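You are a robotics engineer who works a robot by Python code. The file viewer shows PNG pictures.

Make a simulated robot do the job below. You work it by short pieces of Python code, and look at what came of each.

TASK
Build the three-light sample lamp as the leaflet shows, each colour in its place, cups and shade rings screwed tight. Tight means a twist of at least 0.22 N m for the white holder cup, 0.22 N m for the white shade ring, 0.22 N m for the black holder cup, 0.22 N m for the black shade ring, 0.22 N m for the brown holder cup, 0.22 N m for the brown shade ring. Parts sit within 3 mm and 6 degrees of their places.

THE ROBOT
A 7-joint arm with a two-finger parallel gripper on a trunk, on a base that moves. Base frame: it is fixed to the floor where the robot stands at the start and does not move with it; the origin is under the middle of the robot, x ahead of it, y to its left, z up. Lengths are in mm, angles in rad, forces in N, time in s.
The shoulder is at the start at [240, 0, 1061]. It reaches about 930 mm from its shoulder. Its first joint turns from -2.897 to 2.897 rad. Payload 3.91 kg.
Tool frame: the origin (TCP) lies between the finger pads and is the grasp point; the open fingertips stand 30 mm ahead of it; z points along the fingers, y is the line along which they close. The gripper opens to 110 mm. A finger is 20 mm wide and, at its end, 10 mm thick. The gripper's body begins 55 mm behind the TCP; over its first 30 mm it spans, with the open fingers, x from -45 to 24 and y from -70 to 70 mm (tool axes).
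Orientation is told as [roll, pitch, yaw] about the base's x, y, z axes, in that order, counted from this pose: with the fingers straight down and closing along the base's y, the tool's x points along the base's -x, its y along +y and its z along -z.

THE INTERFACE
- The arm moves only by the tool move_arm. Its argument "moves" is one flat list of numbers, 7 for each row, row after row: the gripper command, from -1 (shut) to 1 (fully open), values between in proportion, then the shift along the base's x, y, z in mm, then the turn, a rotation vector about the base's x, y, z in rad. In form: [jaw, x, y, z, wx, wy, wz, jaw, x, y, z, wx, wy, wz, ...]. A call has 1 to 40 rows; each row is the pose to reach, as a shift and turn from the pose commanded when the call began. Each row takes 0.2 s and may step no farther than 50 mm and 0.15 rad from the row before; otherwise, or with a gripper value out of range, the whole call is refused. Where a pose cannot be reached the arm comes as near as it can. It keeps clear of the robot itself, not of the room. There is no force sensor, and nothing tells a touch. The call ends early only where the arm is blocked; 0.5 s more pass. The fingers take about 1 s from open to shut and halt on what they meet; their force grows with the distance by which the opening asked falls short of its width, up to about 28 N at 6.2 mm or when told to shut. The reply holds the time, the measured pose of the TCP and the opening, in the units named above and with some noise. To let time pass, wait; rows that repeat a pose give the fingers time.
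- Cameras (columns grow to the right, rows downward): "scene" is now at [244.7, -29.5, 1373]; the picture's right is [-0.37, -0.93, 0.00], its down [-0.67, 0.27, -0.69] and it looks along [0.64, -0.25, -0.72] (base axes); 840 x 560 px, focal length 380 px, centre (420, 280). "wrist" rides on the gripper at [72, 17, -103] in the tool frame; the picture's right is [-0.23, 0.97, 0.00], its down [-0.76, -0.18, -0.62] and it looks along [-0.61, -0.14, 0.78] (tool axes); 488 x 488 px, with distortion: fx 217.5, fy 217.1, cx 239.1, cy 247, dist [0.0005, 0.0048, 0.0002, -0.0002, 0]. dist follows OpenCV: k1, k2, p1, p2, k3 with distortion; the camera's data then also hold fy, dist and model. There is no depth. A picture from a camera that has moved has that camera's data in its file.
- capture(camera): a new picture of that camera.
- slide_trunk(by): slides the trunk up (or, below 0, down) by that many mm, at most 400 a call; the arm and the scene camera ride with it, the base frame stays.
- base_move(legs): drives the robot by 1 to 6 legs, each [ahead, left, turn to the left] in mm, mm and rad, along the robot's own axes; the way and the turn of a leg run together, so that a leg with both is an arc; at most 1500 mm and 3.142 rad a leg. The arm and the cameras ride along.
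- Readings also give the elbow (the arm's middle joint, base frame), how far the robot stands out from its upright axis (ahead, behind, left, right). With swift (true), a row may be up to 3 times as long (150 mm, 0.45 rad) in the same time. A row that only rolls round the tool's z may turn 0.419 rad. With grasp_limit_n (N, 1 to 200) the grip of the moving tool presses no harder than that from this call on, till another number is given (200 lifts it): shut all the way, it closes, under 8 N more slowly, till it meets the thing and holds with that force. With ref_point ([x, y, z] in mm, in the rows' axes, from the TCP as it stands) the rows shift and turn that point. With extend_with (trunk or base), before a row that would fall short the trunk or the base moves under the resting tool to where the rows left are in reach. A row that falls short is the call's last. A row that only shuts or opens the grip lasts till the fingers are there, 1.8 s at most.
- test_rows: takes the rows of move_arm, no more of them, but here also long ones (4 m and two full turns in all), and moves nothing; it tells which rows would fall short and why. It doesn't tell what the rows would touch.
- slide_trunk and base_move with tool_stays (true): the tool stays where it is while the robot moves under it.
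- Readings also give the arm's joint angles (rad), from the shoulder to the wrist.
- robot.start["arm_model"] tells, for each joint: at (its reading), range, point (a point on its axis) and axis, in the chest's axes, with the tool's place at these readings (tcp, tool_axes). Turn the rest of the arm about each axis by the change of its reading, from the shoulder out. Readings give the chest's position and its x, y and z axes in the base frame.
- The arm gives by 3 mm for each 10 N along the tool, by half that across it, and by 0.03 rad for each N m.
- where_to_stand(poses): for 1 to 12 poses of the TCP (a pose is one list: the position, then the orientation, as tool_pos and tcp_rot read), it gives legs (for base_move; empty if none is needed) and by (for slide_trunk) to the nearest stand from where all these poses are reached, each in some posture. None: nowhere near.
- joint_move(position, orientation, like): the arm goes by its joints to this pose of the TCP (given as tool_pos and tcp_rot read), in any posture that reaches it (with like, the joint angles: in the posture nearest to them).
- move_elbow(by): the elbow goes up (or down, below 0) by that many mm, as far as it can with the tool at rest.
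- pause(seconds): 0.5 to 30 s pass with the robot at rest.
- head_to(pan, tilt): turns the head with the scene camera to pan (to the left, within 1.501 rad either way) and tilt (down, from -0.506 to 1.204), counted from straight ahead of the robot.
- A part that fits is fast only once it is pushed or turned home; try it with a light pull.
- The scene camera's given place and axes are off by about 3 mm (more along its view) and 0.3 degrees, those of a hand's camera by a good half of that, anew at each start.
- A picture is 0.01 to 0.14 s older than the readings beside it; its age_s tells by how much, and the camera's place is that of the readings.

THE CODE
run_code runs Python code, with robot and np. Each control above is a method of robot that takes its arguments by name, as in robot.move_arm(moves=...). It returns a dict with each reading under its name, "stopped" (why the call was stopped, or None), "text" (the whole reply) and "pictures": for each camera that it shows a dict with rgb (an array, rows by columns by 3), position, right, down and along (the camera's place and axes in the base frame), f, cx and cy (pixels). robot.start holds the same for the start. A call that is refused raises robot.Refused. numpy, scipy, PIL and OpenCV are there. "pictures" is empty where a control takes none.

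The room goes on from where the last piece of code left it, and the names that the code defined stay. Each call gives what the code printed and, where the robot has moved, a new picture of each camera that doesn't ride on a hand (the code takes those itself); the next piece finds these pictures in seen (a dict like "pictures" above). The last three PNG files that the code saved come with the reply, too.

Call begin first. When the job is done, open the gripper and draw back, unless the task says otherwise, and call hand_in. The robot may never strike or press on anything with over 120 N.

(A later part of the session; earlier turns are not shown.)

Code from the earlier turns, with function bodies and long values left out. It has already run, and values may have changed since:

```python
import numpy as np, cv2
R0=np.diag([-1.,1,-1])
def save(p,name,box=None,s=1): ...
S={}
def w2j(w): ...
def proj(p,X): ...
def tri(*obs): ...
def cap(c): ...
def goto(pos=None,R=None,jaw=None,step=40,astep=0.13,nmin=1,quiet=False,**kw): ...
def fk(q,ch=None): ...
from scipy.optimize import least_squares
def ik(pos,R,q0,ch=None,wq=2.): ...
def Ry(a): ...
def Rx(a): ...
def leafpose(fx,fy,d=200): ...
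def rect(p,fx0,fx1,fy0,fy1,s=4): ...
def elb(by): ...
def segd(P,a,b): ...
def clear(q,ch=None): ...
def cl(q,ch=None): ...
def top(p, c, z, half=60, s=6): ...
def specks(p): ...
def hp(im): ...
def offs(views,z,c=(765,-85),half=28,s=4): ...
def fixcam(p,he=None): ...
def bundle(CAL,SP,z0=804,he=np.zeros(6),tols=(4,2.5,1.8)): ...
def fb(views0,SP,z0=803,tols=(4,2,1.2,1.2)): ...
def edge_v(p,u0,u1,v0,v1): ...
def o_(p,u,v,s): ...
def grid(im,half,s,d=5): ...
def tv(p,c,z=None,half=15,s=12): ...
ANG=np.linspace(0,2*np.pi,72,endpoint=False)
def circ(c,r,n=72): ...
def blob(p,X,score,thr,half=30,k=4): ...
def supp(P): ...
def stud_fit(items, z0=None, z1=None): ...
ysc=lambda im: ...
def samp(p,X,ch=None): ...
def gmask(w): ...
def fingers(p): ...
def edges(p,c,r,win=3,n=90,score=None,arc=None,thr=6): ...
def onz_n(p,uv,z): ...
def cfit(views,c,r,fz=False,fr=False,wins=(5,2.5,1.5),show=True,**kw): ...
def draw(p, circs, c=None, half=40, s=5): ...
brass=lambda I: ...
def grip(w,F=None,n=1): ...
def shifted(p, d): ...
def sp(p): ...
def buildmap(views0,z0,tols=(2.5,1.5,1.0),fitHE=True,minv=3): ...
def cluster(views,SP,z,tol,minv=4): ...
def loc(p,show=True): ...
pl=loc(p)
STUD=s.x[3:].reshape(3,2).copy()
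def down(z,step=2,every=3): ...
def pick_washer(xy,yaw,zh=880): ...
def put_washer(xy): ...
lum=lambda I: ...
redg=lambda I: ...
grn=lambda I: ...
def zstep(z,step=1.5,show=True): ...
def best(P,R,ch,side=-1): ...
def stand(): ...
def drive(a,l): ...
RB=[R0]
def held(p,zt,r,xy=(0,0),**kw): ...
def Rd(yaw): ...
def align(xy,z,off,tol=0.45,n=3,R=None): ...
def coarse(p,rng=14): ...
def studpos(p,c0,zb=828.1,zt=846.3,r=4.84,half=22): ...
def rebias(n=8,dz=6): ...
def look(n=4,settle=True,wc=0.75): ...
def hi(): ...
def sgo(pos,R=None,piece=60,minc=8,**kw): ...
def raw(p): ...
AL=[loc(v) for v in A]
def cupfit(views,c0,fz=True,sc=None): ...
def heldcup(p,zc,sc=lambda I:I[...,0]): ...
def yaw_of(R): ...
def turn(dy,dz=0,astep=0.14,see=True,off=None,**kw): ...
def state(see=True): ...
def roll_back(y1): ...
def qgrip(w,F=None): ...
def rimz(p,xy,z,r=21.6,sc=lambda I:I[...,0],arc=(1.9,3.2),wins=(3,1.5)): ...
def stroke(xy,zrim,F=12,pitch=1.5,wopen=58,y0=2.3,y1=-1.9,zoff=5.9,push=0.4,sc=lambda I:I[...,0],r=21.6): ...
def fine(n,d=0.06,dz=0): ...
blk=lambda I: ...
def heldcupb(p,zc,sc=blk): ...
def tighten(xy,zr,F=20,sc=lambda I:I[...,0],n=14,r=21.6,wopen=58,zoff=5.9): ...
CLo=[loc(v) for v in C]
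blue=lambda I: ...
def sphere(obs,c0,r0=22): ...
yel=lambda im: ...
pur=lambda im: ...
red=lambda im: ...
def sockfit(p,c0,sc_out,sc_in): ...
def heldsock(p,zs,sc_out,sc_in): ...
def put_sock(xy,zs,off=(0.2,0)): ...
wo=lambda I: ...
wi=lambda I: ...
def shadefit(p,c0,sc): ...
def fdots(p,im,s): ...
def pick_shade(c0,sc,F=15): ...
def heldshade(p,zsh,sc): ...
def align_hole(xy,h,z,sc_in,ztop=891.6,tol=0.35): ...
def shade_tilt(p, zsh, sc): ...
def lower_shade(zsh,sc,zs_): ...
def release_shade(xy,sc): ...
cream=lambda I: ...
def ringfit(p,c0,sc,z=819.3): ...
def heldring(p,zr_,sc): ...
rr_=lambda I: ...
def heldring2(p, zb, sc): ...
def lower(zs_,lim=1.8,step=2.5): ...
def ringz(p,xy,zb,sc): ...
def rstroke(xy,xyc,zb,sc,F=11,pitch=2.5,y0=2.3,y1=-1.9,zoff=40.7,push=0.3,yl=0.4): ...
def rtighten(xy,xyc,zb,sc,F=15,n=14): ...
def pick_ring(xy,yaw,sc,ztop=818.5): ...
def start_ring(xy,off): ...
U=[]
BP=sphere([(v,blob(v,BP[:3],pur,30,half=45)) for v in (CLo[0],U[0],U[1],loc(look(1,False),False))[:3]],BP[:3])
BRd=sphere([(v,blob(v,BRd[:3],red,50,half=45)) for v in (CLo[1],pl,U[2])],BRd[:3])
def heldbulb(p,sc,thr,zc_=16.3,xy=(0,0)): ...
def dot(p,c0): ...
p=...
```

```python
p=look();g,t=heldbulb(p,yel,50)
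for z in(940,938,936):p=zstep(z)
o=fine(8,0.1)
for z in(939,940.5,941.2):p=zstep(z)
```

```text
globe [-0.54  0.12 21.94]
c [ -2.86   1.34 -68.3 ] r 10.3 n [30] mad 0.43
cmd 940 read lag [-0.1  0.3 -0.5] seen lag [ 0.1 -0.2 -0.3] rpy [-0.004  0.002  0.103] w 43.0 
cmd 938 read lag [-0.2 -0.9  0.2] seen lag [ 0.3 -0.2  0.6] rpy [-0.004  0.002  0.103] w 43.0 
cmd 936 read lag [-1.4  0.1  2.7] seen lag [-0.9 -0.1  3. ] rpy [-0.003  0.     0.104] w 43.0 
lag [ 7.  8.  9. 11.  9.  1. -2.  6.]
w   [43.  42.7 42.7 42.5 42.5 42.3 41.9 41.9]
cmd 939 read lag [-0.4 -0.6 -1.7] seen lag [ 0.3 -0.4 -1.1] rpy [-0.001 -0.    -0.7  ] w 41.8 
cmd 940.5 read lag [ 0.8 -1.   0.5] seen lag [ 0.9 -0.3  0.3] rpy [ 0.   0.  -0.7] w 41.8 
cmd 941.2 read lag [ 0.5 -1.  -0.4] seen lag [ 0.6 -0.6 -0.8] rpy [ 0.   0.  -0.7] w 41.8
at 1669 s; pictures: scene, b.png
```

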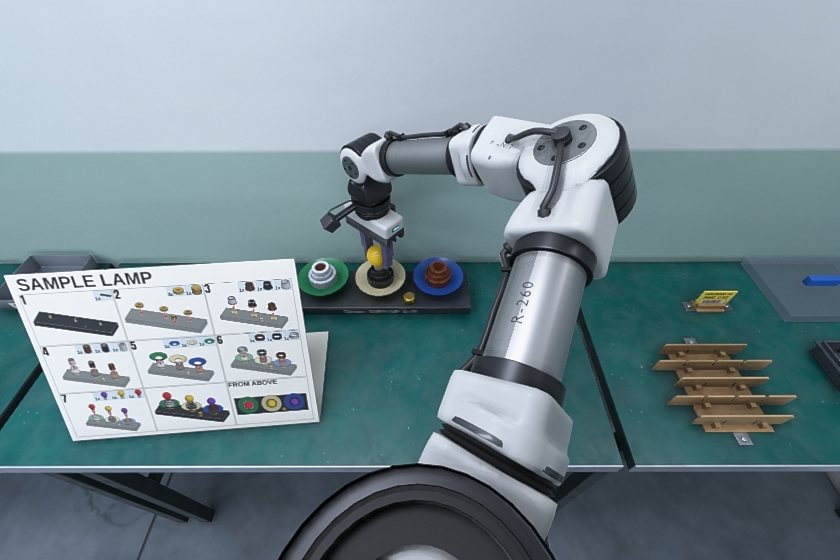

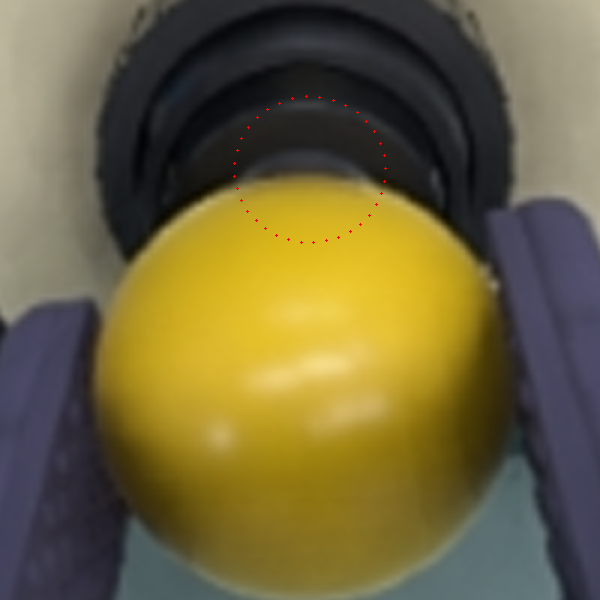

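```python
for z in(937.5,934.8):p=zstep(z)
goto([*S['cp'][:2],937.8],quiet=True);grip(60,n=2)
goto([*STUD[1],939.3],Rd(0.1))
p=loc(look());b=blob(p,[*STUD[1],923],yel,50,half=50)
def globe_z(p,b,xy):
    hh=supp(b)
    def f(x):
        c=np.array([xy[0],xy[1],x[0]]);d=c-p['position'];D=np.linalg.norm(d);d/=D;u=np.cross(d,[0,0,1.]);u/=np.linalg.norm(u);v=np.cross(d,u)
        rr=x[1]*np.sqrt(1-(x[1]/D)**2);cc=c-d*x[1]**2/D
        return supp(proj(p,cc+rr*(np.cos(ANG)[:,None]*u+np.sin(ANG)[:,None]*v)))-hh
    s=least_squares(f,[923,22],loss='cauchy',f_scale=.4);print('globe z, r',s.x.round(2),np.median(np.abs(s.fun)).round(2));return s.x[0]
globe_z(p,b,STUD[1])
grip(None,12,2);state(False)
for z in(937.5,935.8):p=zstep(z)
z1=S['pos'][2];p=zstep(940.5);print('pull moved',round(S['pos'][2]-z1,1))
p=zstep(938.3)
```

```text
cmd 937.5 read lag [ 0.9 -0.2 -0.4] seen lag [ 0.4 -0.8 -0.6] rpy [ 0.   0.  -0.7] w 41.8 
cmd 934.8 read lag [ 0.9 -0.2  2.5] seen lag [ 0.3 -0.4  2. ] rpy [ 0.   0.  -0.7] w 41.8 
t 1673.3 pos [924.3 -22.4 937.6] rpy [ 0.   0.  -0.7] w 59.9 stop None q [ 0.52  1.9  -2.01  1.54  1.94 -1.17  1.56] elb [ 681. -258. 1271.]
t 1675.2 pos [923.3 -22.7 940. ] rpy [ 0.001 -0.002  0.104] w 59.9 stop None q [ 0.55  1.85 -1.94  1.54  1.88 -1.22  0.78] elb [ 678. -271. 1256.]
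loc n 8 d [ 0.03 -0.39  0.3  -0.49 -0.37 -1.73] mad 0.15
globe z, r [921.28  22.34] 0.21
t 1677.3 pos [923.4 -22.3 939.8] rpy [ 0.001 -0.001  0.103] w 42.7 stop None q [ 0.55  1.85 -1.94  1.54  1.88 -1.22  0.78] elb [ 678. -271. 1256.]
yaw 0.10 cmd z 939.3 read z 939.8 lag [0.2 0.4 0.5] rotlag [ 1. -1.  4.] w 42.7
cmd 937.5 read lag [0.2 0.4 2.3] seen lag [ 0.2 -0.   2.1] rpy [ 0.001 -0.002  0.103] w 42.7 
cmd 935.8 read lag [0.2 0.5 4. ] seen lag [ 0.  -0.2  3.9] rpy [ 0.001 -0.004  0.104] w 42.7 
cmd 940.5 read lag [ 0.3  0.4 -0.7] seen lag [ 0.2 -0.  -0.7] rpy [ 0.001 -0.001  0.103] w 42.7 
pull moved 0.0
cmd 938.3 read lag [0.2 0.4 1.5] seen lag [ 0.1 -0.   1.4] rpy [ 0.001 -0.002  0.103] w 42.7
at 1682 s; pictures: scene
```

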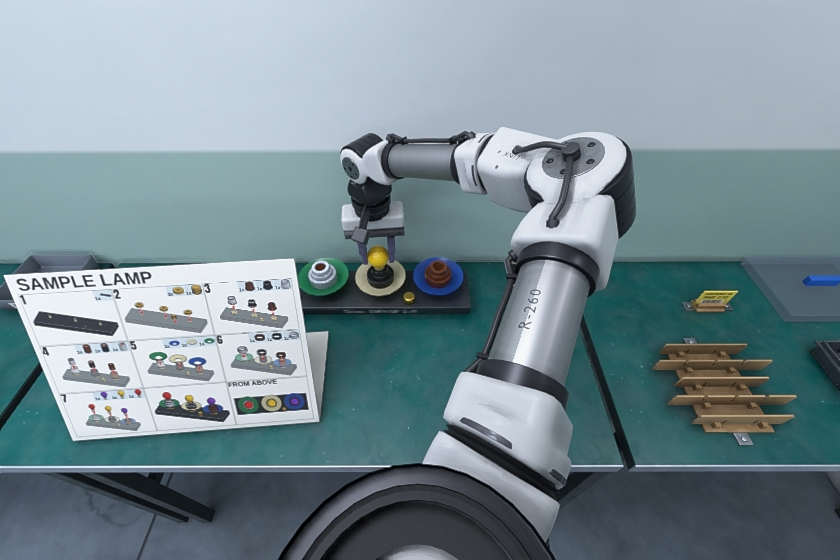

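```python
z1=S['pos'][2];p=zstep(941.3);print('pull moved',round(S['pos'][2]-z1,1))
p=zstep(936.5);goto([*S['cp'][:2],939.5],quiet=True);grip(62,n=2)
goto([*S['cp'][:2],1000],step=20)
def pick_bulb(B,sc,thr,R):
    G=B[:3]-R[:,2]*16.5
    goto(G-R[:,2]*55,R,jaw=w2j(62));p=loc(look())
    b=blob(p,B[:3],sc,thr,half=45);u=(b.max(0)+b.min(0))/2;print('seen vs expected px',u,proj(p,B[:3])[0]);assert np.linalg.norm(u-proj(p,B[:3])[0])<4
    e=G-R[:,2]*55-p['tp'];print(e);goto(G+[e[0],e[1],0],step=12)
    p=loc(look());d=p['tR'].T@(B[:3]-p['tp']);print('in tool',d);save(p['rgb'][100:320,100:380],'a.png',s=3)
    grip(None,12,2);assert 41<S['w']<45
    goto(S['cp']+[0,0,6],step=3);goto(S['cp']+[0,0,44],step=10)
    return p['tp'][2]-B[2]
goto([925,-355,1000],Rd(0))
zcP=pick_bulb(BP,pur,30,Rd(0));print(zcP)
goto([925,-355,990],step=25);goto([*STUD[2],990],Rd(0.1));goto([*STUD[2],975],step=15)
p=look();g,t=heldbulb(p,pur,30,zc_=zcP)
```

```text
cmd 941.3 read lag [ 0.3  0.4 -1.5] seen lag [ 0.1 -0.1 -1.5] rpy [ 0.001 -0.001  0.103] w 42.7 
pull moved 0.0
cmd 936.5 read lag [0.3 0.4 3.3] seen lag [ 0.3 -0.   3.3] rpy [ 0.001 -0.002  0.103] w 42.7 
t 1686.1 pos [923.5 -22.2 939.8] rpy [ 0.001 -0.001  0.103] w 62.2 stop None q [ 0.55  1.84 -1.94  1.54  1.87 -1.23  0.78] elb [ 682. -265. 1256.]
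t 1687.4 pos [923.8 -23.1 999.2] rpy [ 0.001 -0.001  0.103] w 62.2 stop None q [ 0.58  1.91 -1.84  1.54  1.93 -1.33  0.76] elb [ 670. -272. 1282.]
t 1689.8 pos [ 925.9 -356.  1000.9] rpy [0.003 0.001 0.   ] w 62.2 stop None q [ 1.03  1.86 -1.86  1.31  1.93 -1.38  0.2 ] elb [ 568. -394. 1260.]
t 1690.6 pos [ 926.2 -355.5  928.7] rpy [0.001 0.001 0.   ] w 62.2 stop None q [ 1.02  1.76 -1.92  1.31  1.85 -1.3   0.22] elb [ 578. -397. 1221.]
loc n 11 d [-0.74 -0.23  0.46  0.36  1.06  1.16] mad 0.1
seen vs expected px [239.125 184.25 ] [239.626 185.494]
[ 0.475  0.203 -0.626]
t 1692.6 pos [ 925.4 -356.3  872.2] rpy [0.001 0.001 0.   ] w 62.2 stop None q [ 1.    1.67 -1.96  1.28  1.79 -1.23  0.22] elb [ 585. -396. 1192.]
loc n 8 d [-0.78 -0.22  0.4   0.87 -0.77  0.33] mad 0.12
in tool [-0.308  0.248 16.638]
t 1695.0 pos [ 925.5 -356.4  872.3] rpy [ 0.001 -0.001  0.001] w 43.0 stop None q [ 1.    1.67 -1.96  1.28  1.79 -1.23  0.22] elb [ 585. -396. 1192.]
t 1695.7 pos [ 925.5 -355.2  878.9] rpy [ 0.001 -0.001  0.001] w 43.0 stop None q [ 1.    1.68 -1.96  1.29  1.79 -1.24  0.22] elb [ 585. -395. 1197.]
t 1697.1 pos [ 925.8 -355.6  923. ] rpy [0.    0.001 0.001] w 43.0 stop None q [ 1.02  1.74 -1.92  1.31  1.84 -1.29  0.22] elb [ 578. -395. 1220.]
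16.636664237351738
t 1698.1 pos [ 926.5 -354.5  988.6] rpy [0.    0.001 0.001] w 43.0 stop None q [ 1.03  1.85 -1.87  1.32  1.92 -1.36  0.2 ] elb [ 569. -395. 1254.]
t 1699.8 pos [ 924.4 -149.1  988.3] rpy [0.003 0.001 0.099] w 43.0 stop None q [ 0.81  1.89 -1.84  1.56  1.91 -1.32  0.56] elb [ 624. -338. 1273.]
t 1700.4 pos [ 925.7 -148.2  974.3] rpy [0.003 0.001 0.099] w 43.0 stop None q [ 0.8   1.87 -1.86  1.56  1.89 -1.3   0.56] elb [ 627. -338. 1263.]
globe [-1.02  0.9  22.43]
c [  0.36  -0.08 -68.64] r 10.3 n [32] mad 0.1
at 1701 s; pictures: scene, a.png, b.png
```

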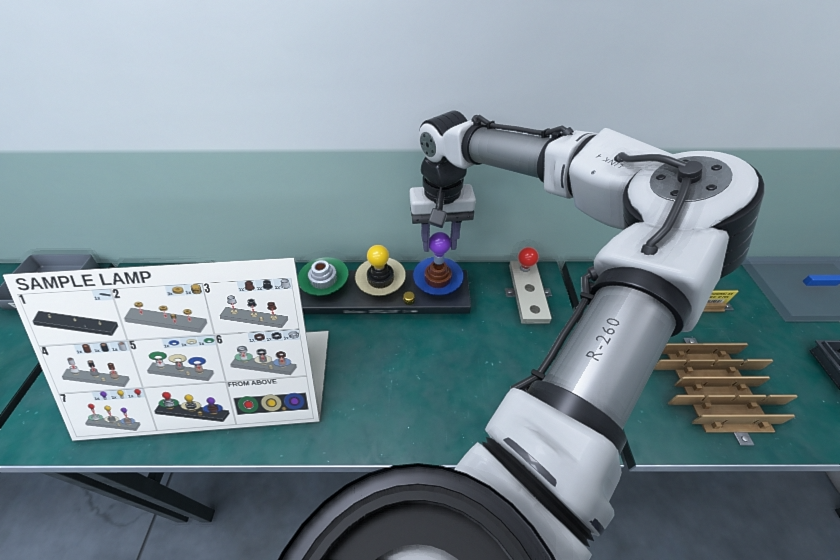

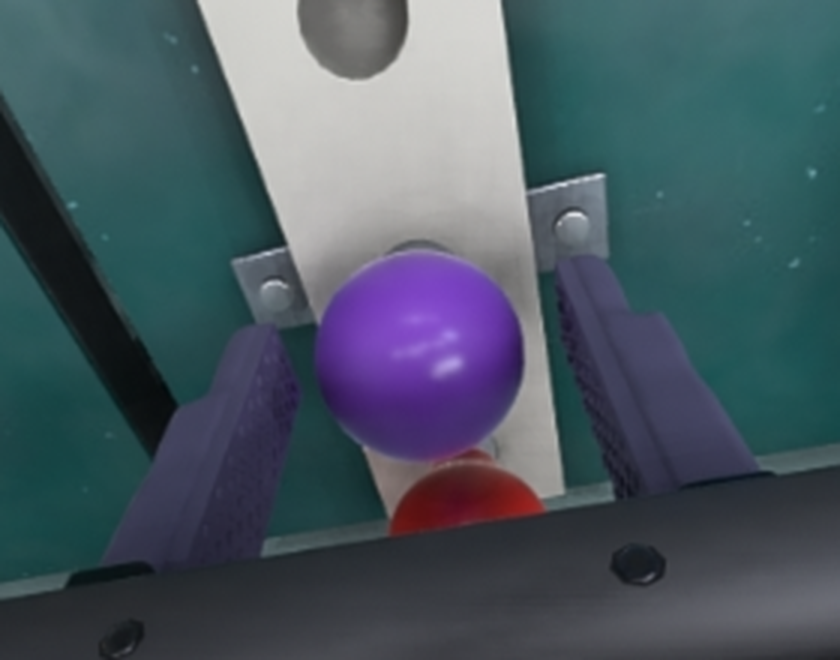

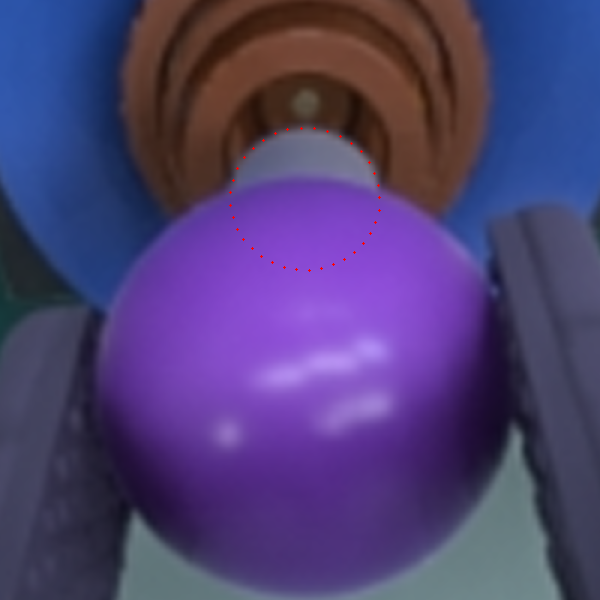

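```python
def put_bulb(xy,off,zseat):
    p=align(xy,zseat+24,off,tol=0.5)
    for dz in(20,16,10,4):
        p=zstep(zseat+dz,step=2.5);assert p['tp'][2]-S['cp'][2]<2.0
    for dz in(0.5,-2,-4.5): p=zstep(zseat+dz)
    zc_=p['tp'][2];print('seat',round(zc_,1))
    z1=S['pos'][2];p=zstep(zc_+1.4);mv=S['pos'][2]-z1;print('pull moved',round(mv,1))
    p=zstep(zc_-3);goto([*S['cp'][:2],zc_-0.2],quiet=True);return mv
mv=put_bulb(STUD[2],[-0.2,0,-68.6],939.6)
g,t=heldbulb(look(),pur,30,zc_=zcP)
```

```text
loc n 15 d [-0.4  -0.55 -0.29 -0.91  0.14  2.19] mad 0.11
err [0.26 0.58] tip z 894.5 tilt [0.002 0.001]
err [0.25 0.58] tip z 894.5 tilt [0.002 0.001]
err [ 0.26 -0.47] tip z 894.6 tilt [0.002 0.001]
cmd 959.6 read lag [-0.6  0.2  0.6] seen lag [ 0.2 -0.8 -0.2] rpy [0.003 0.001 0.099] w 43.0 
cmd 955.6 read lag [ 1.2 -0.8 -0.1] seen lag [ 0.2 -1.2 -0.4] rpy [0.003 0.001 0.099] w 43.0 
cmd 949.6 read lag [0.3 0.1 0.9] seen lag [-0.  -0.7 -0.4] rpy [0.003 0.001 0.099] w 43.0 
cmd 943.6 read lag [-0.9 -0.2 -0.8] seen lag [-0.1 -0.9 -0.3] rpy [0.003 0.001 0.099] w 43.0 
cmd 940.1 read lag [-0.  -0.5 -0.5] seen lag [-0.  -1.  -0.4] rpy [0.003 0.001 0.099] w 43.0 
cmd 937.6 read lag [ 0.  -0.6  2.3] seen lag [-0.6 -0.9  2.4] rpy [0.001 0.001 0.099] w 43.0 
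cmd 935.1 read lag [-0.2 -0.6  4.8] seen lag [-0.8 -1.   4.9] rpy [ 0.001 -0.001  0.1  ] w 43.0 
seat 940.0
cmd 941.4 read lag [-0.3 -0.6 -1.2] seen lag [-1.  -1.2 -1.1] rpy [0.002 0.004 0.102] w 43.0 
pull moved 0.3
cmd 937.0 read lag [-0.3 -0.7  3.2] seen lag [-1.2 -1.1  3.3] rpy [0.001 0.    0.101] w 43.0 
globe [-0.84  0.54 22.24]
c [ -0.84  -4.16 -68.64] r 10.3 n [31] mad 0.24
at 1717 s; pictures: scene, b.png
```

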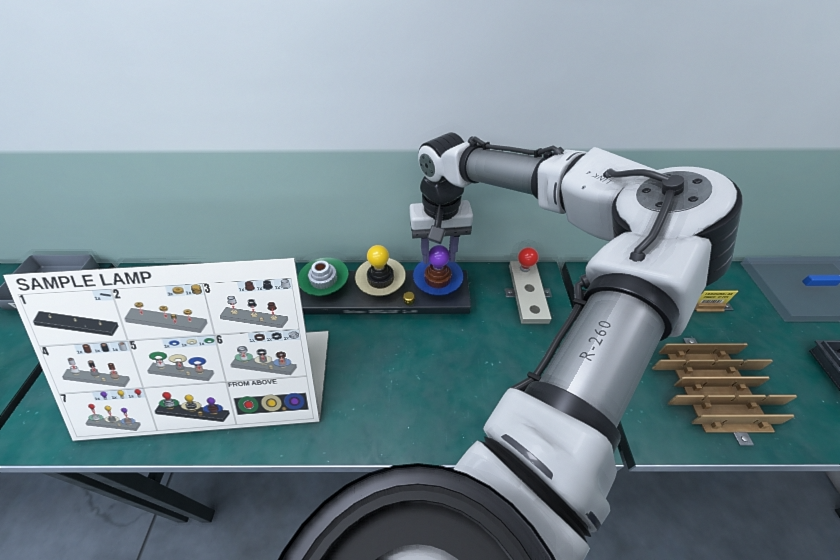

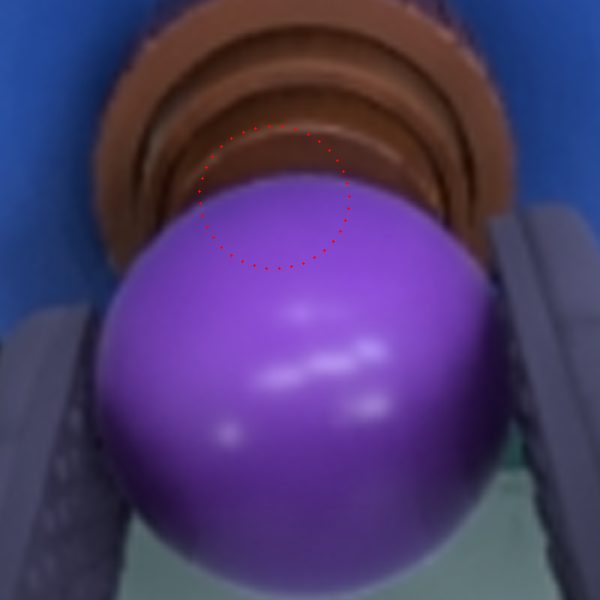

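```python
grip(62,n=2);goto([*S['cp'][:2],1000],step=20)
G=[]
for P,yaw in[((905,-85,1000),0.0),((880,-85,1000),0.0),((850,-100,990),0.2)]:
    goto(P,Rd(yaw),jaw=1.0);G.append(loc(look()))
pur2=lambda im:np.minimum(im[...,0]-im[...,1],im[...,2]-im[...,1])
yel2=lambda im:im[...,0]-1.6*im[...,2]
for v in G:
    globe_z(v,blob(v,[*STUD[1],922],yel2,40,half=45),STUD[1]);globe_z(v,blob(v,[*STUD[2],922],pur2,14,half=45),STUD[2])
sc=cap('scene');save(sc,'b.png',(280,220,480,320),6)
save(np.hstack([G[0]['rgb'][:300],G[2]['rgb'][:300]]),'a.png',s=1.8)
```

```text
t 1717.6 pos [ 924.8 -147.4  939.8] rpy [0.001 0.001 0.102] w 61.9 stop None q [ 0.79  1.82 -1.9   1.55  1.84 -1.26  0.58] elb [ 636. -337. 1247.]
t 1718.8 pos [ 925.2 -146.9  999.3] rpy [0.001 0.001 0.102] w 61.9 stop None q [ 0.81  1.9  -1.82  1.55  1.91 -1.34  0.56] elb [ 622. -340. 1275.]
t 1719.9 pos [ 904.6  -86.1 1000.1] rpy [-0.003  0.    -0.002] w 109.7 stop None q [ 0.74  1.89 -1.78  1.64  1.88 -1.35  0.82] elb [ 640. -320. 1275.]
loc n 18 d [ 0.07 -0.22  0.62  0.37  0.26  0.75] mad 0.09
t 1721.0 pos [ 880.2  -86.5 1001. ] rpy [-0.    -0.001  0.001] w 109.7 stop None q [ 0.8   1.91 -1.77  1.74  1.87 -1.33  0.87] elb [ 626. -331. 1278.]
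loc n 19 d [ 0.42 -1.09 -0.49 -0.21 -0.55  0.81] mad 0.13
t 1722.4 pos [ 849.3 -101.6  989.5] rpy [-0.001  0.001  0.203] w 109.7 stop None q [ 0.88  1.9  -1.76  1.86  1.84 -1.31  0.71] elb [ 609. -355. 1281.]
loc n 24 d [-0.04 -0.38 -0.18 -0.58 -0.57  1.17] mad 0.1
globe z, r [921.77  21.55] 0.39
globe z, r [919.55  22.5 ] 0.34
globe z, r [922.24  21.55] 0.31
globe z, r [920.16  22.6 ] 0.29
globe z, r [920.3   21.49] 0.99
globe z, r [920.58  22.87] 0.35
at 1723 s; pictures: scene, b.png, a.png
```

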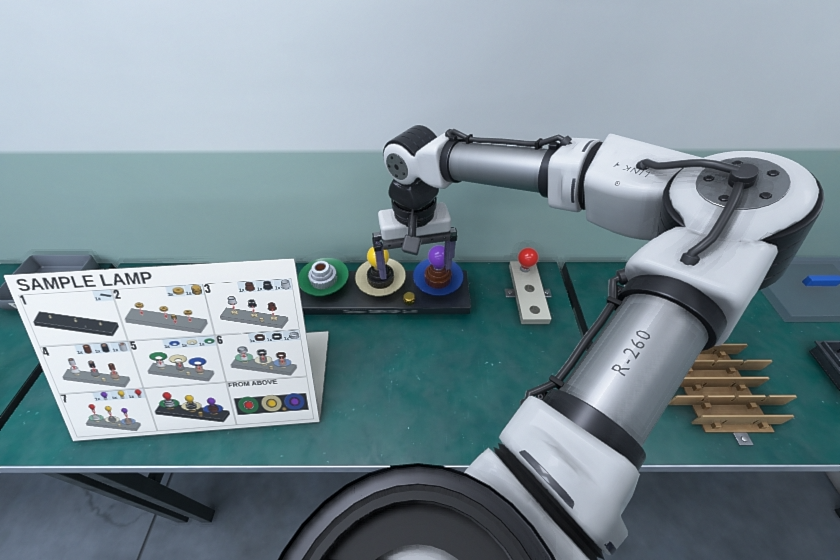

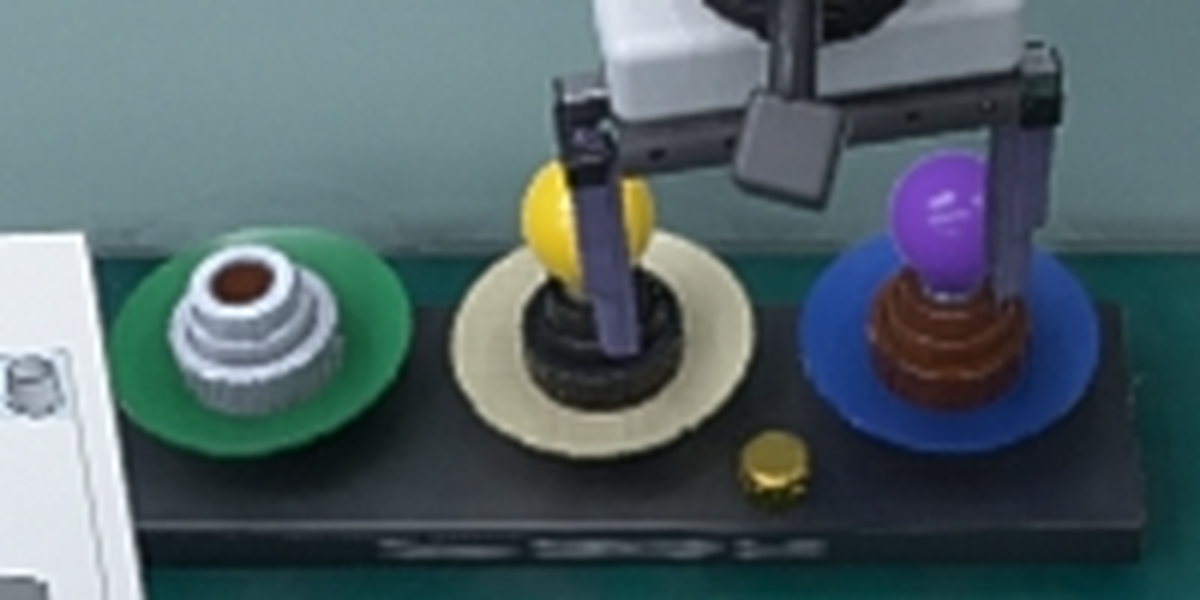

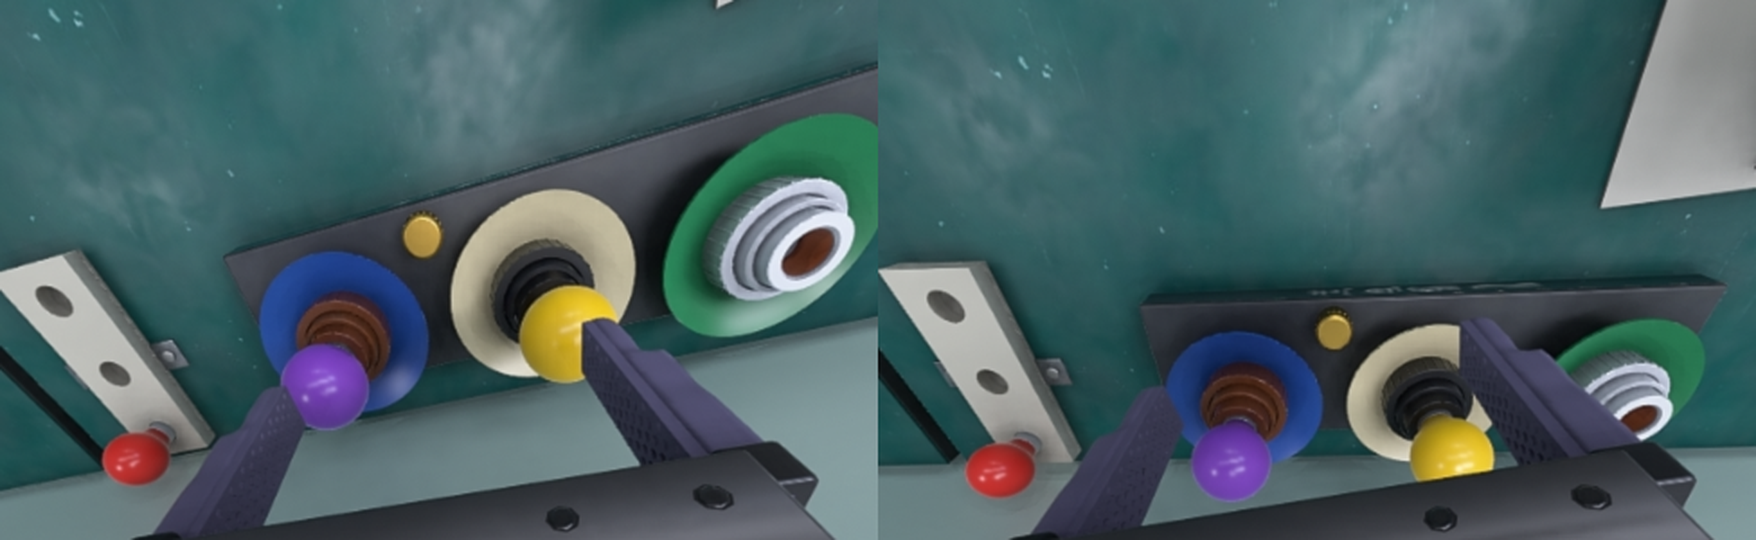

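```python
RB[0]=Ry(-0.3)@R0;print(RB[0][:,2])
goto([900,-355,1000],Rd(0),jaw=w2j(62))
def pick_bulb2(B,sc,thr,R):
    G=B[:3]-R[:,2]*16.5
    goto(G-R[:,2]*60,R,jaw=w2j(62));p=loc(look());return G,p
G,p=pick_bulb2(BRd,red,50,Rd(0))
B2=sphere([(v,blob(v,BRd[:3],red,50,half=45)) for v in (p,U[2],pl,G_ if 0 else CLo[1])],BRd[:3]) if 1 else None
print(tri((p,*blob(p,BRd[:3],red,50,half=45).mean(0)),(U[2],*blob(U[2],BRd[:3],red,50,half=45).mean(0))))
save(p['rgb'][:320],'a.png',s=2.5)
```

```text
[ 0.296  0.    -0.955]
t 1724.8 pos [ 898.9 -356.6 1000.3] rpy [-0.003 -0.298  0.004] w 79.3 stop None q [ 1.3   1.82 -1.74  1.67  1.7  -1.1   0.36] elb [ 493. -440. 1255.]
t 1726.0 pos [ 961.  -355.2  930. ] rpy [ 0.002 -0.296  0.001] w 61.7 stop None q [ 1.1   1.7  -1.83  1.42  1.65 -1.05  0.3 ] elb [ 554. -419. 1207.]
loc n 9 d [-0.86 -0.72 -0.39  0.31 -0.26  2.27] mad 0.11
sphere [ 984.55 -355.2   856.68   21.77] 0.2
(array([ 987.103, -355.683,  853.48 ]), [1.0, 1.0])
at 1727 s; pictures: scene, a.png
```

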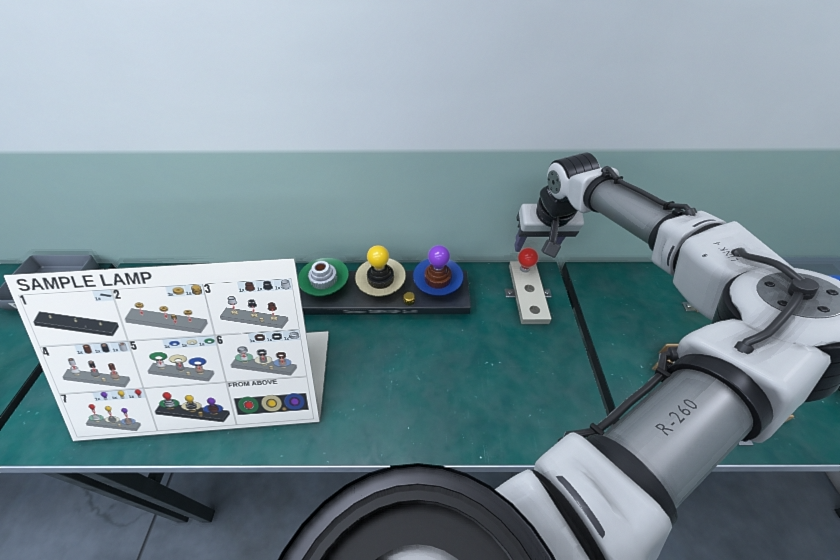

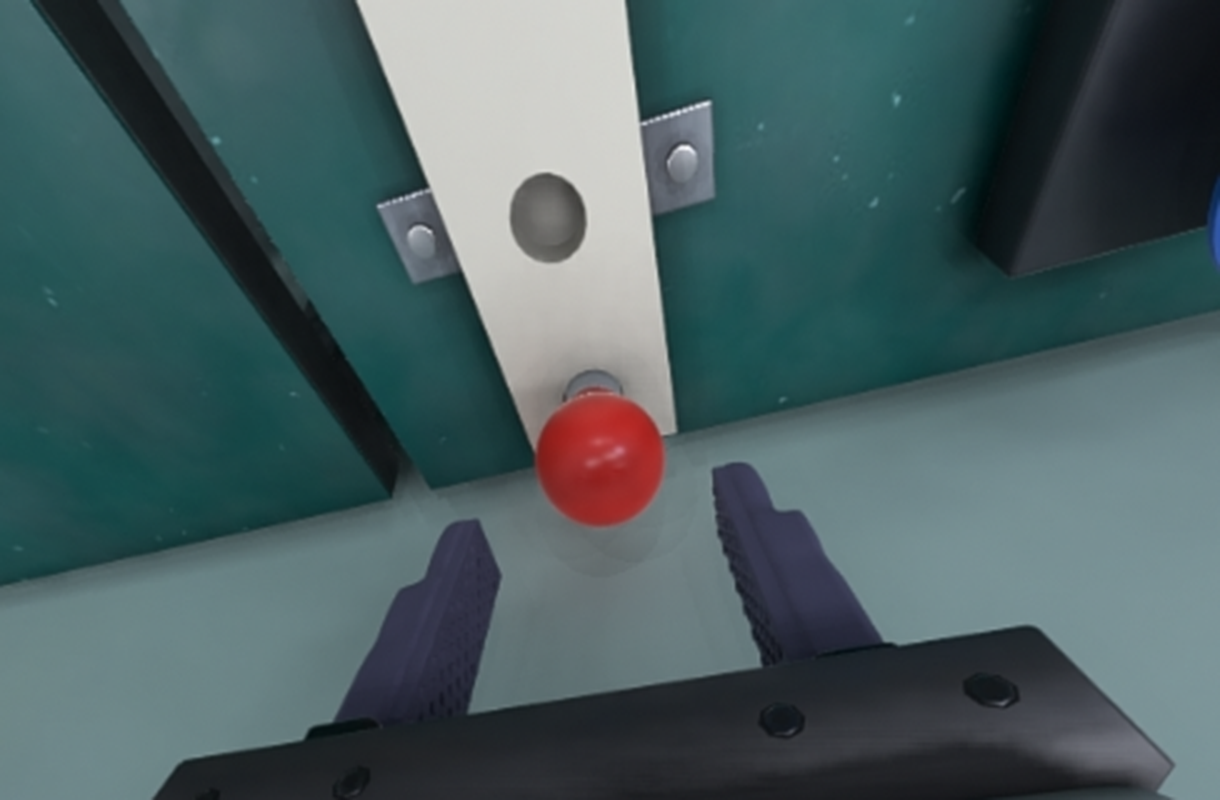

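```python
print(S['cp'],S['pos'],S['w'],B2)
p=look(); save(p,'w.png')
```

```text
[ 961.682 -354.874  930.316] [ 960.951 -355.077  930.2  ] 61.7 [ 984.55  -355.195  856.681   21.773]
at 1727 s; pictures: scene, w.png
```

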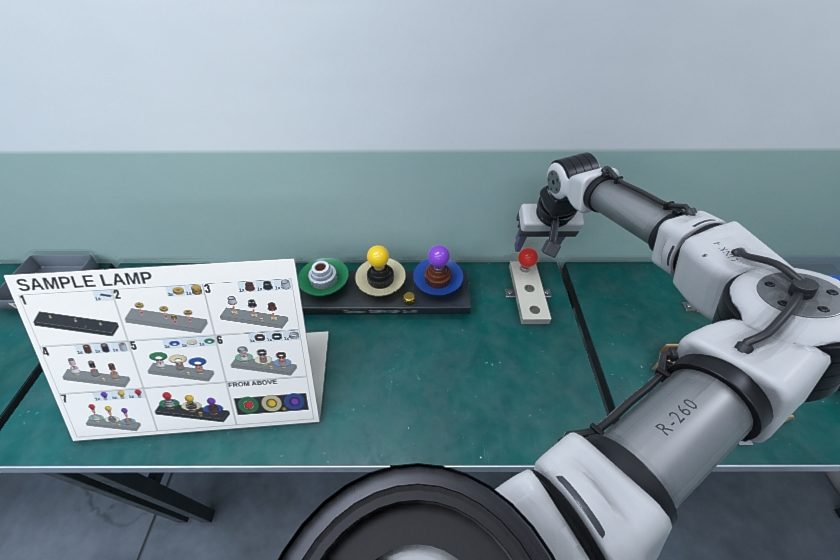

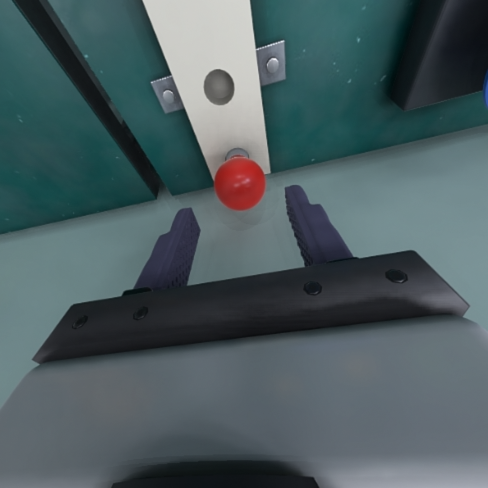

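```python
zc=pick_bulb(B2,red,50,Rd(0));print(zc)
p=look();save(p,'w.png')
```

```text
t 1727.7 pos [ 963.  -354.5  923.8] rpy [ 0.002 -0.296  0.004] w 61.7 stop None q [ 1.1   1.68 -1.84  1.41  1.64 -1.04  0.3 ] elb [ 554. -418. 1202.]
loc n 9 d [-0.84 -0.65 -0.56 -0.16  0.09 -0.39] mad 0.15
seen vs expected px [239.5   185.375] [240.217 187.009]
[0.923 0.48  0.827]
t 1729.6 pos [ 980.9 -356.2  870.9] rpy [ 0.002 -0.296  0.001] w 61.7 stop None q [ 1.03  1.61 -1.89  1.29  1.62 -0.99  0.27] elb [ 578. -403. 1167.]
loc n 6 d [ 0.24 -0.55 -1.31 -0.43 -0.12  1.45] mad 0.16
in tool [ 0.536  0.408 14.591]
t 1731.9 pos [ 980.5 -356.1  871.4] rpy [-0.    -0.297  0.004] w 42.9 stop None q [ 1.03  1.61 -1.89  1.3   1.61 -0.99  0.27] elb [ 578. -403. 1167.]
t 1732.6 pos [ 981.6 -354.7  877.9] rpy [ 0.002 -0.296  0.004] w 42.9 stop None q [ 1.03  1.61 -1.88  1.3   1.62 -1.    0.27] elb [ 576. -404. 1174.]
t 1734.1 pos [ 980.5 -355.6  922.6] rpy [ 0.    -0.296  0.003] w 42.9 stop None q [ 1.05  1.67 -1.84  1.33  1.66 -1.05  0.27] elb [ 571. -408. 1197.]
14.112576838890504
at 1735 s; pictures: scene, a.png, w.png
```

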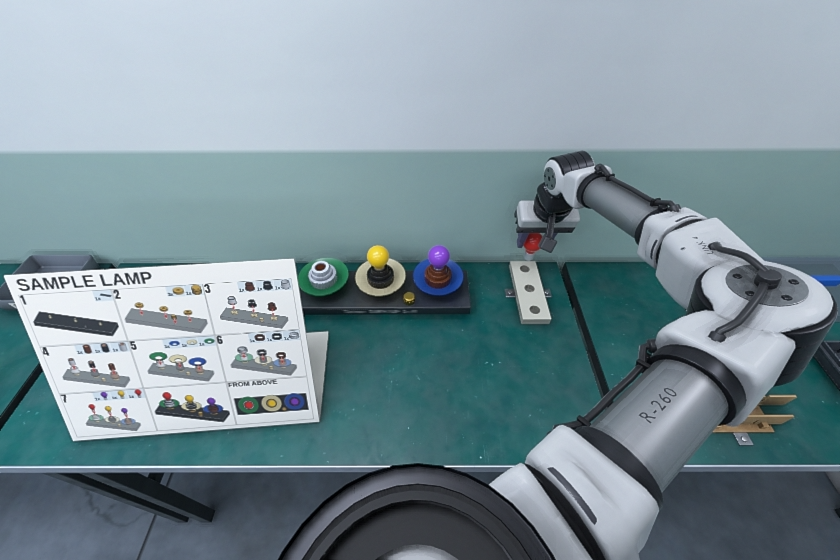

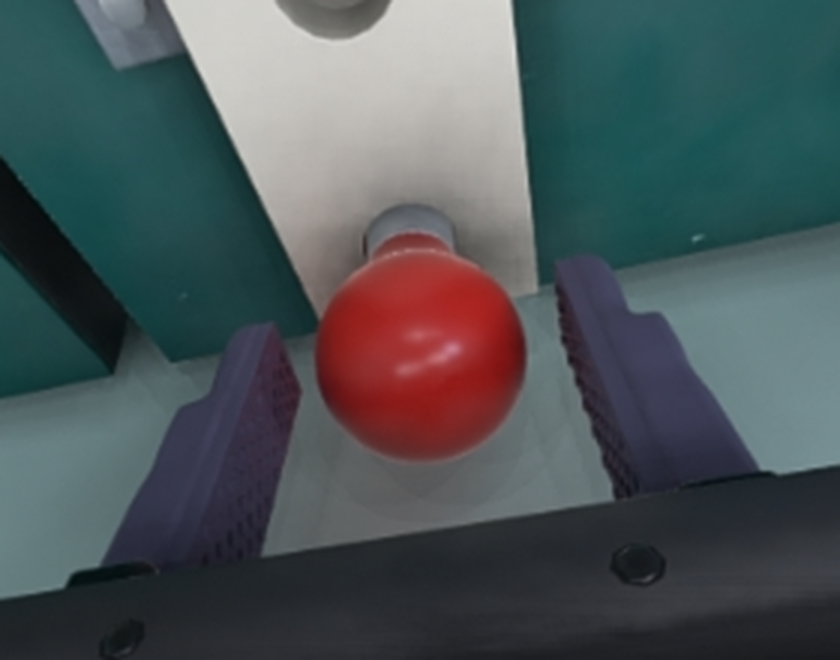

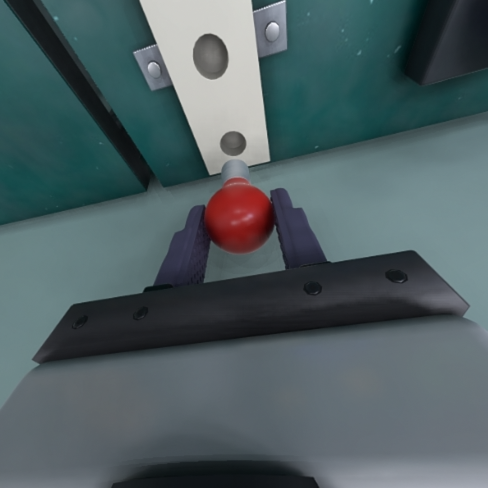

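```python
goto([960,-355,1040],step=20)
g,t=heldbulb(look(),red,50,zc_=14.5,xy=(4.5,0));print(g,t)
for yw in (0.6,0.9,1.2):
    q=S['q']
    for P,y_ in (([930,-200,1040],yw/2),([920,-50,1040],yw),([920,98,1040],yw),([920,98,933],yw)):
        q,e=ik(np.array(P,float),Rd(y_),q);print(yw,P,np.round(q,2),round(e,1),cl(q))
```

```text
t 1736.5 pos [ 960.8 -354.4 1039.7] rpy [ 0.002 -0.295  0.005] w 42.9 stop None q [ 1.13  1.83 -1.71  1.41  1.78 -1.2   0.27] elb [ 545. -412. 1258.]
globe [ 2.13  0.37 21.27]
c [  4.79  -0.29 -66.5 ] r 10.3 n [32] mad 0.02
[2.127 0.373] [  4.791  -0.286 -66.5  ]
0.6 [930, -200, 1040] [ 1.07  1.87 -1.66  1.72  1.75 -1.16  0.35] 0.0 {'upper': 388, 'fore': 311, 'wrist': 263, 'cam': 269, 'body': 229}
0.6 [920, -50, 1040] [ 0.83  1.87 -1.64  1.77  1.75 -1.16  0.33] 0.0 {'upper': 381, 'fore': 209, 'wrist': 140, 'cam': 155, 'body': 105}
0.6 [920, 98, 1040] [ 0.49  1.88 -1.69  1.66  1.71 -1.18  0.57] 0.0 {'upper': 324, 'fore': 148, 'wrist': 74, 'cam': 39, 'body': 74}
0.6 [920, 98, 933] [ 0.46  1.74 -1.83  1.67  1.54 -1.05  0.63] 0.0 {'upper': 299, 'fore': 66, 'wrist': 45, 'cam': 34, 'body': 80}
0.9 [930, -200, 1040] [ 1.07  1.84 -1.64  1.7   1.78 -1.17  0.16] 0.0 {'upper': 388, 'fore': 319, 'wrist': 267, 'cam': 286, 'body': 230}
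0.9 [920, -50, 1040] [ 0.84  1.81 -1.61  1.72  1.81 -1.2  -0.03] 0.0 {'upper': 379, 'fore': 222, 'wrist': 148, 'cam': 185, 'body': 108}
0.9 [920, 98, 1040] [ 0.51  1.83 -1.65  1.62  1.76 -1.19  0.2 ] 0.0 {'upper': 323, 'fore': 156, 'wrist': 79, 'cam': 63, 'body': 64}
0.9 [920, 98, 933] [ 0.49  1.69 -1.79  1.63  1.61 -1.05  0.24] 0.0 {'upper': 301, 'fore': 78, 'wrist': 55, 'cam': 61, 'body': 71}
1.2 [930, -200, 1040] [ 1.08  1.81 -1.62  1.68  1.81 -1.2  -0.02] 0.0 {'upper': 388, 'fore': 327, 'wrist': 271, 'cam': 301, 'body': 232}
1.2 [920, -50, 1040] [ 0.83  1.76 -1.57  1.66  1.87 -1.27 -0.39] 0.0 {'upper': 375, 'fore': 235, 'wrist': 155, 'cam': 212, 'body': 117}
1.2 [920, 98, 1040] [ 0.51  1.78 -1.61  1.57  1.82 -1.24 -0.16] 0.0 {'upper': 317, 'fore': 165, 'wrist': 86, 'cam': 92, 'body': 58}
1.2 [920, 98, 933] [ 0.5   1.64 -1.75  1.58  1.68 -1.1  -0.14] 0.0 {'upper': 298, 'fore': 94, 'wrist': 68, 'cam': 92, 'body': 65}
at 1737 s; pictures: scene, b.png
```

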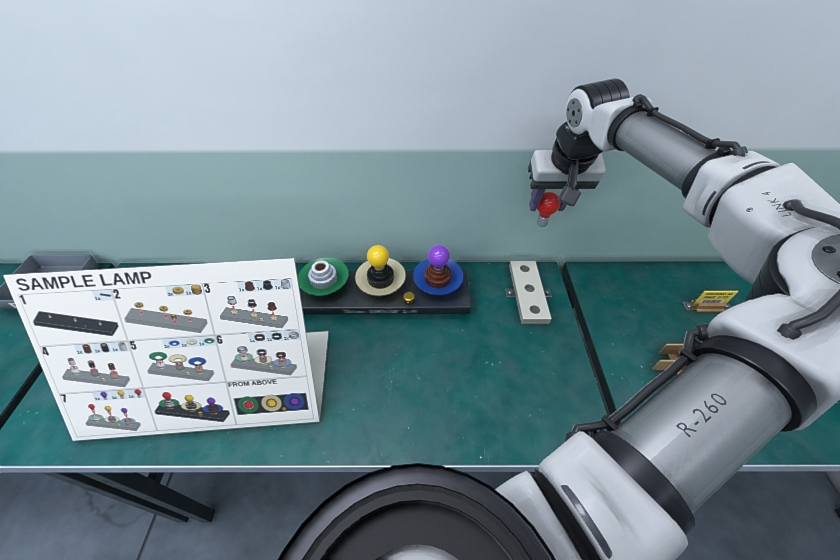

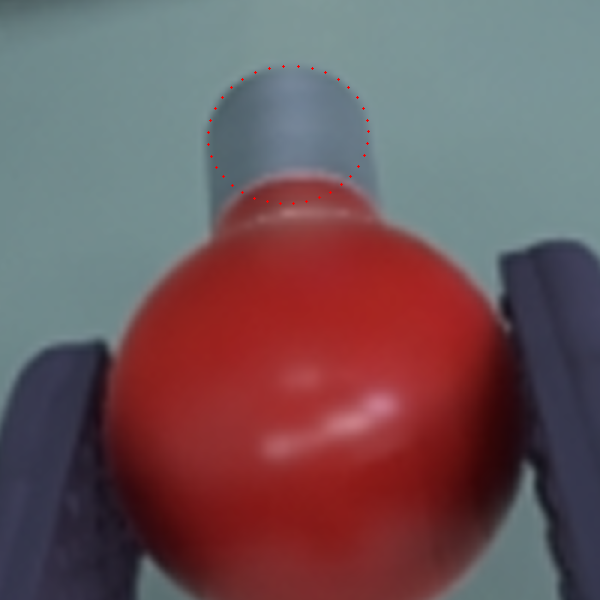

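```python
p=look()
for z_ in (15.5,16.3,17):
    print(z_,heldbulb(p,red,50,zc_=z_,xy=(4.5,0)))
sgo([930,-200,1040],Rd(0.6));sgo([920,-50,1040],Rd(1.2));sgo([920,97,1040],Rd(1.2))
p=loc(look());save(p,'w.png')
```

```text
globe [ 3.22  0.19 21.5 ]
c [  5.42  -0.4  -67.5 ] r 10.3 n [32] mad 0.01
15.5 (array([3.22 , 0.187]), array([  5.422,  -0.404, -67.5  ]))
globe [ 4.09  0.05 21.69]
c [  5.93  -0.48 -68.3 ] r 10.3 n [32] mad 0.02
16.3 (array([4.092, 0.047]), array([  5.934,  -0.481, -68.3  ]))
globe [ 4.85 -0.07 21.85]
c [  6.36  -0.57 -69.  ] r 10.3 n [32] mad 0.0
17 (array([ 4.855, -0.075]), array([  6.36 ,  -0.566, -69.   ]))
t 1742.9 pos [ 929.8 -200.9 1040.5] rpy [-0.005 -0.3    0.603] w 42.9 stop None q [ 1.04  2.04 -1.84  1.68  2.05 -0.99 -0.11] elb [ 559. -375. 1324.]
  clear {'upper': 388, 'fore': 327, 'wrist': 272, 'cam': 303, 'body': 233} worst 233
t 1748.1 pos [ 920.6  -51.6 1040.7] rpy [-0.002 -0.299  1.197] w 42.9 stop None q [ 0.8   2.   -1.8   1.66  2.13 -1.05 -0.49] elb [ 619. -323. 1313.]
  clear {'upper': 383, 'fore': 234, 'wrist': 154, 'cam': 212, 'body': 117} worst 117
t 1752.7 pos [ 921.1   95.9 1039.3] rpy [-0.001 -0.298  1.196] w 42.9 stop None q [ 0.45  2.07 -1.93  1.57  2.19 -0.97 -0.3 ] elb [ 669. -222. 1328.]
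  clear {'upper': 338, 'fore': 165, 'wrist': 86, 'cam': 92, 'body': 58} worst 58
loc n 14 d [ 0.31 -0.41  0.68 -1.02 -0.41 -0.62] mad 0.14
at 1753 s; pictures: scene, b.png, w.png
```

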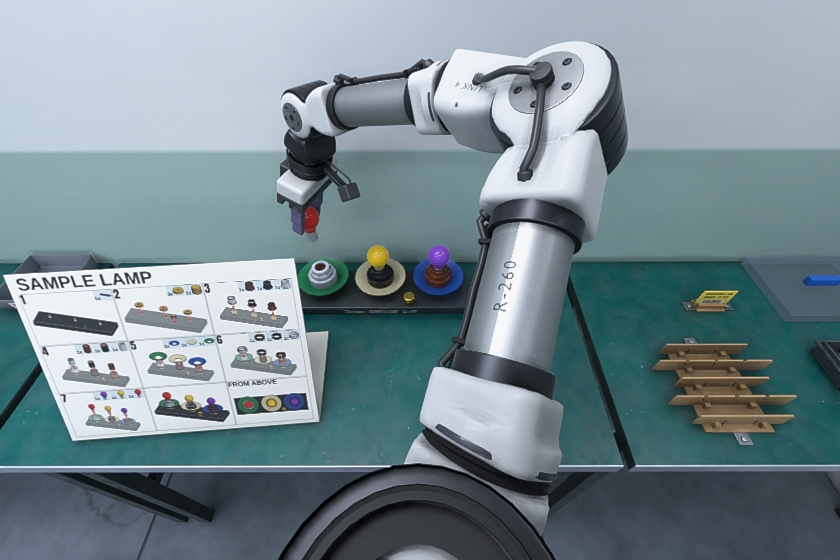

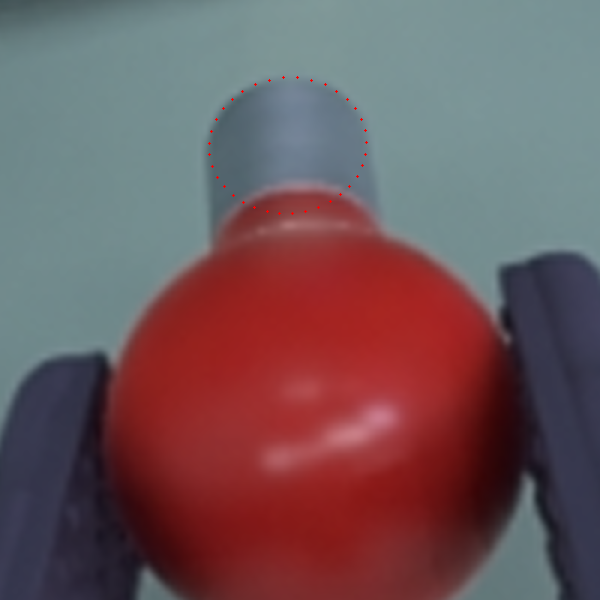

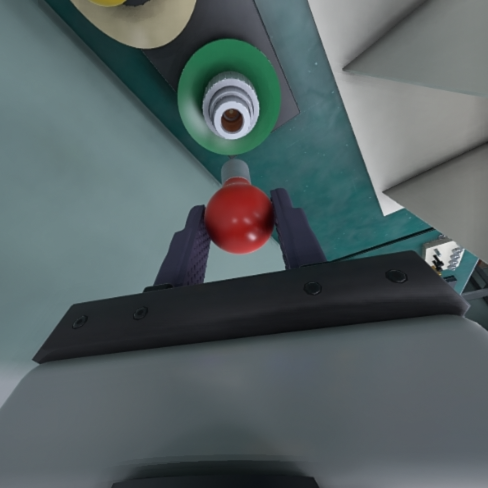

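```python
off=[5.1,-0.4,-68];zs=938.7
goto([920.5,97.3,985],step=20,quiet=True);print(cl(S['q']))
p=align(STUD[0],zs+25,off,tol=0.5)
print(cl(S['q']))
save(p['rgb'][100:300,140:340],'a.png',s=4)
print(heldbulb(p,red,50,zc_=16,xy=(4.5,0)))
```

```text
{'upper': 318, 'fore': 123, 'wrist': 71, 'cam': 79, 'body': 47}
loc n 8 d [ 0.19 -0.1  -1.79  6.84 -0.05 -0.27] mad 0.12
err [ 0.01 -0.47] tip z 894.0 tilt [0.005 0.001]
{'upper': 312, 'fore': 109, 'wrist': 69, 'cam': 81, 'body': 51}
globe [ 4.9   0.27 21.74]
c [  5.56  -0.35 -68.  ] r 10.3 n [32] mad 0.09
(array([4.895, 0.271]), array([  5.556,  -0.354, -68.   ]))
at 1756 s; pictures: scene, a.png, b.png
```

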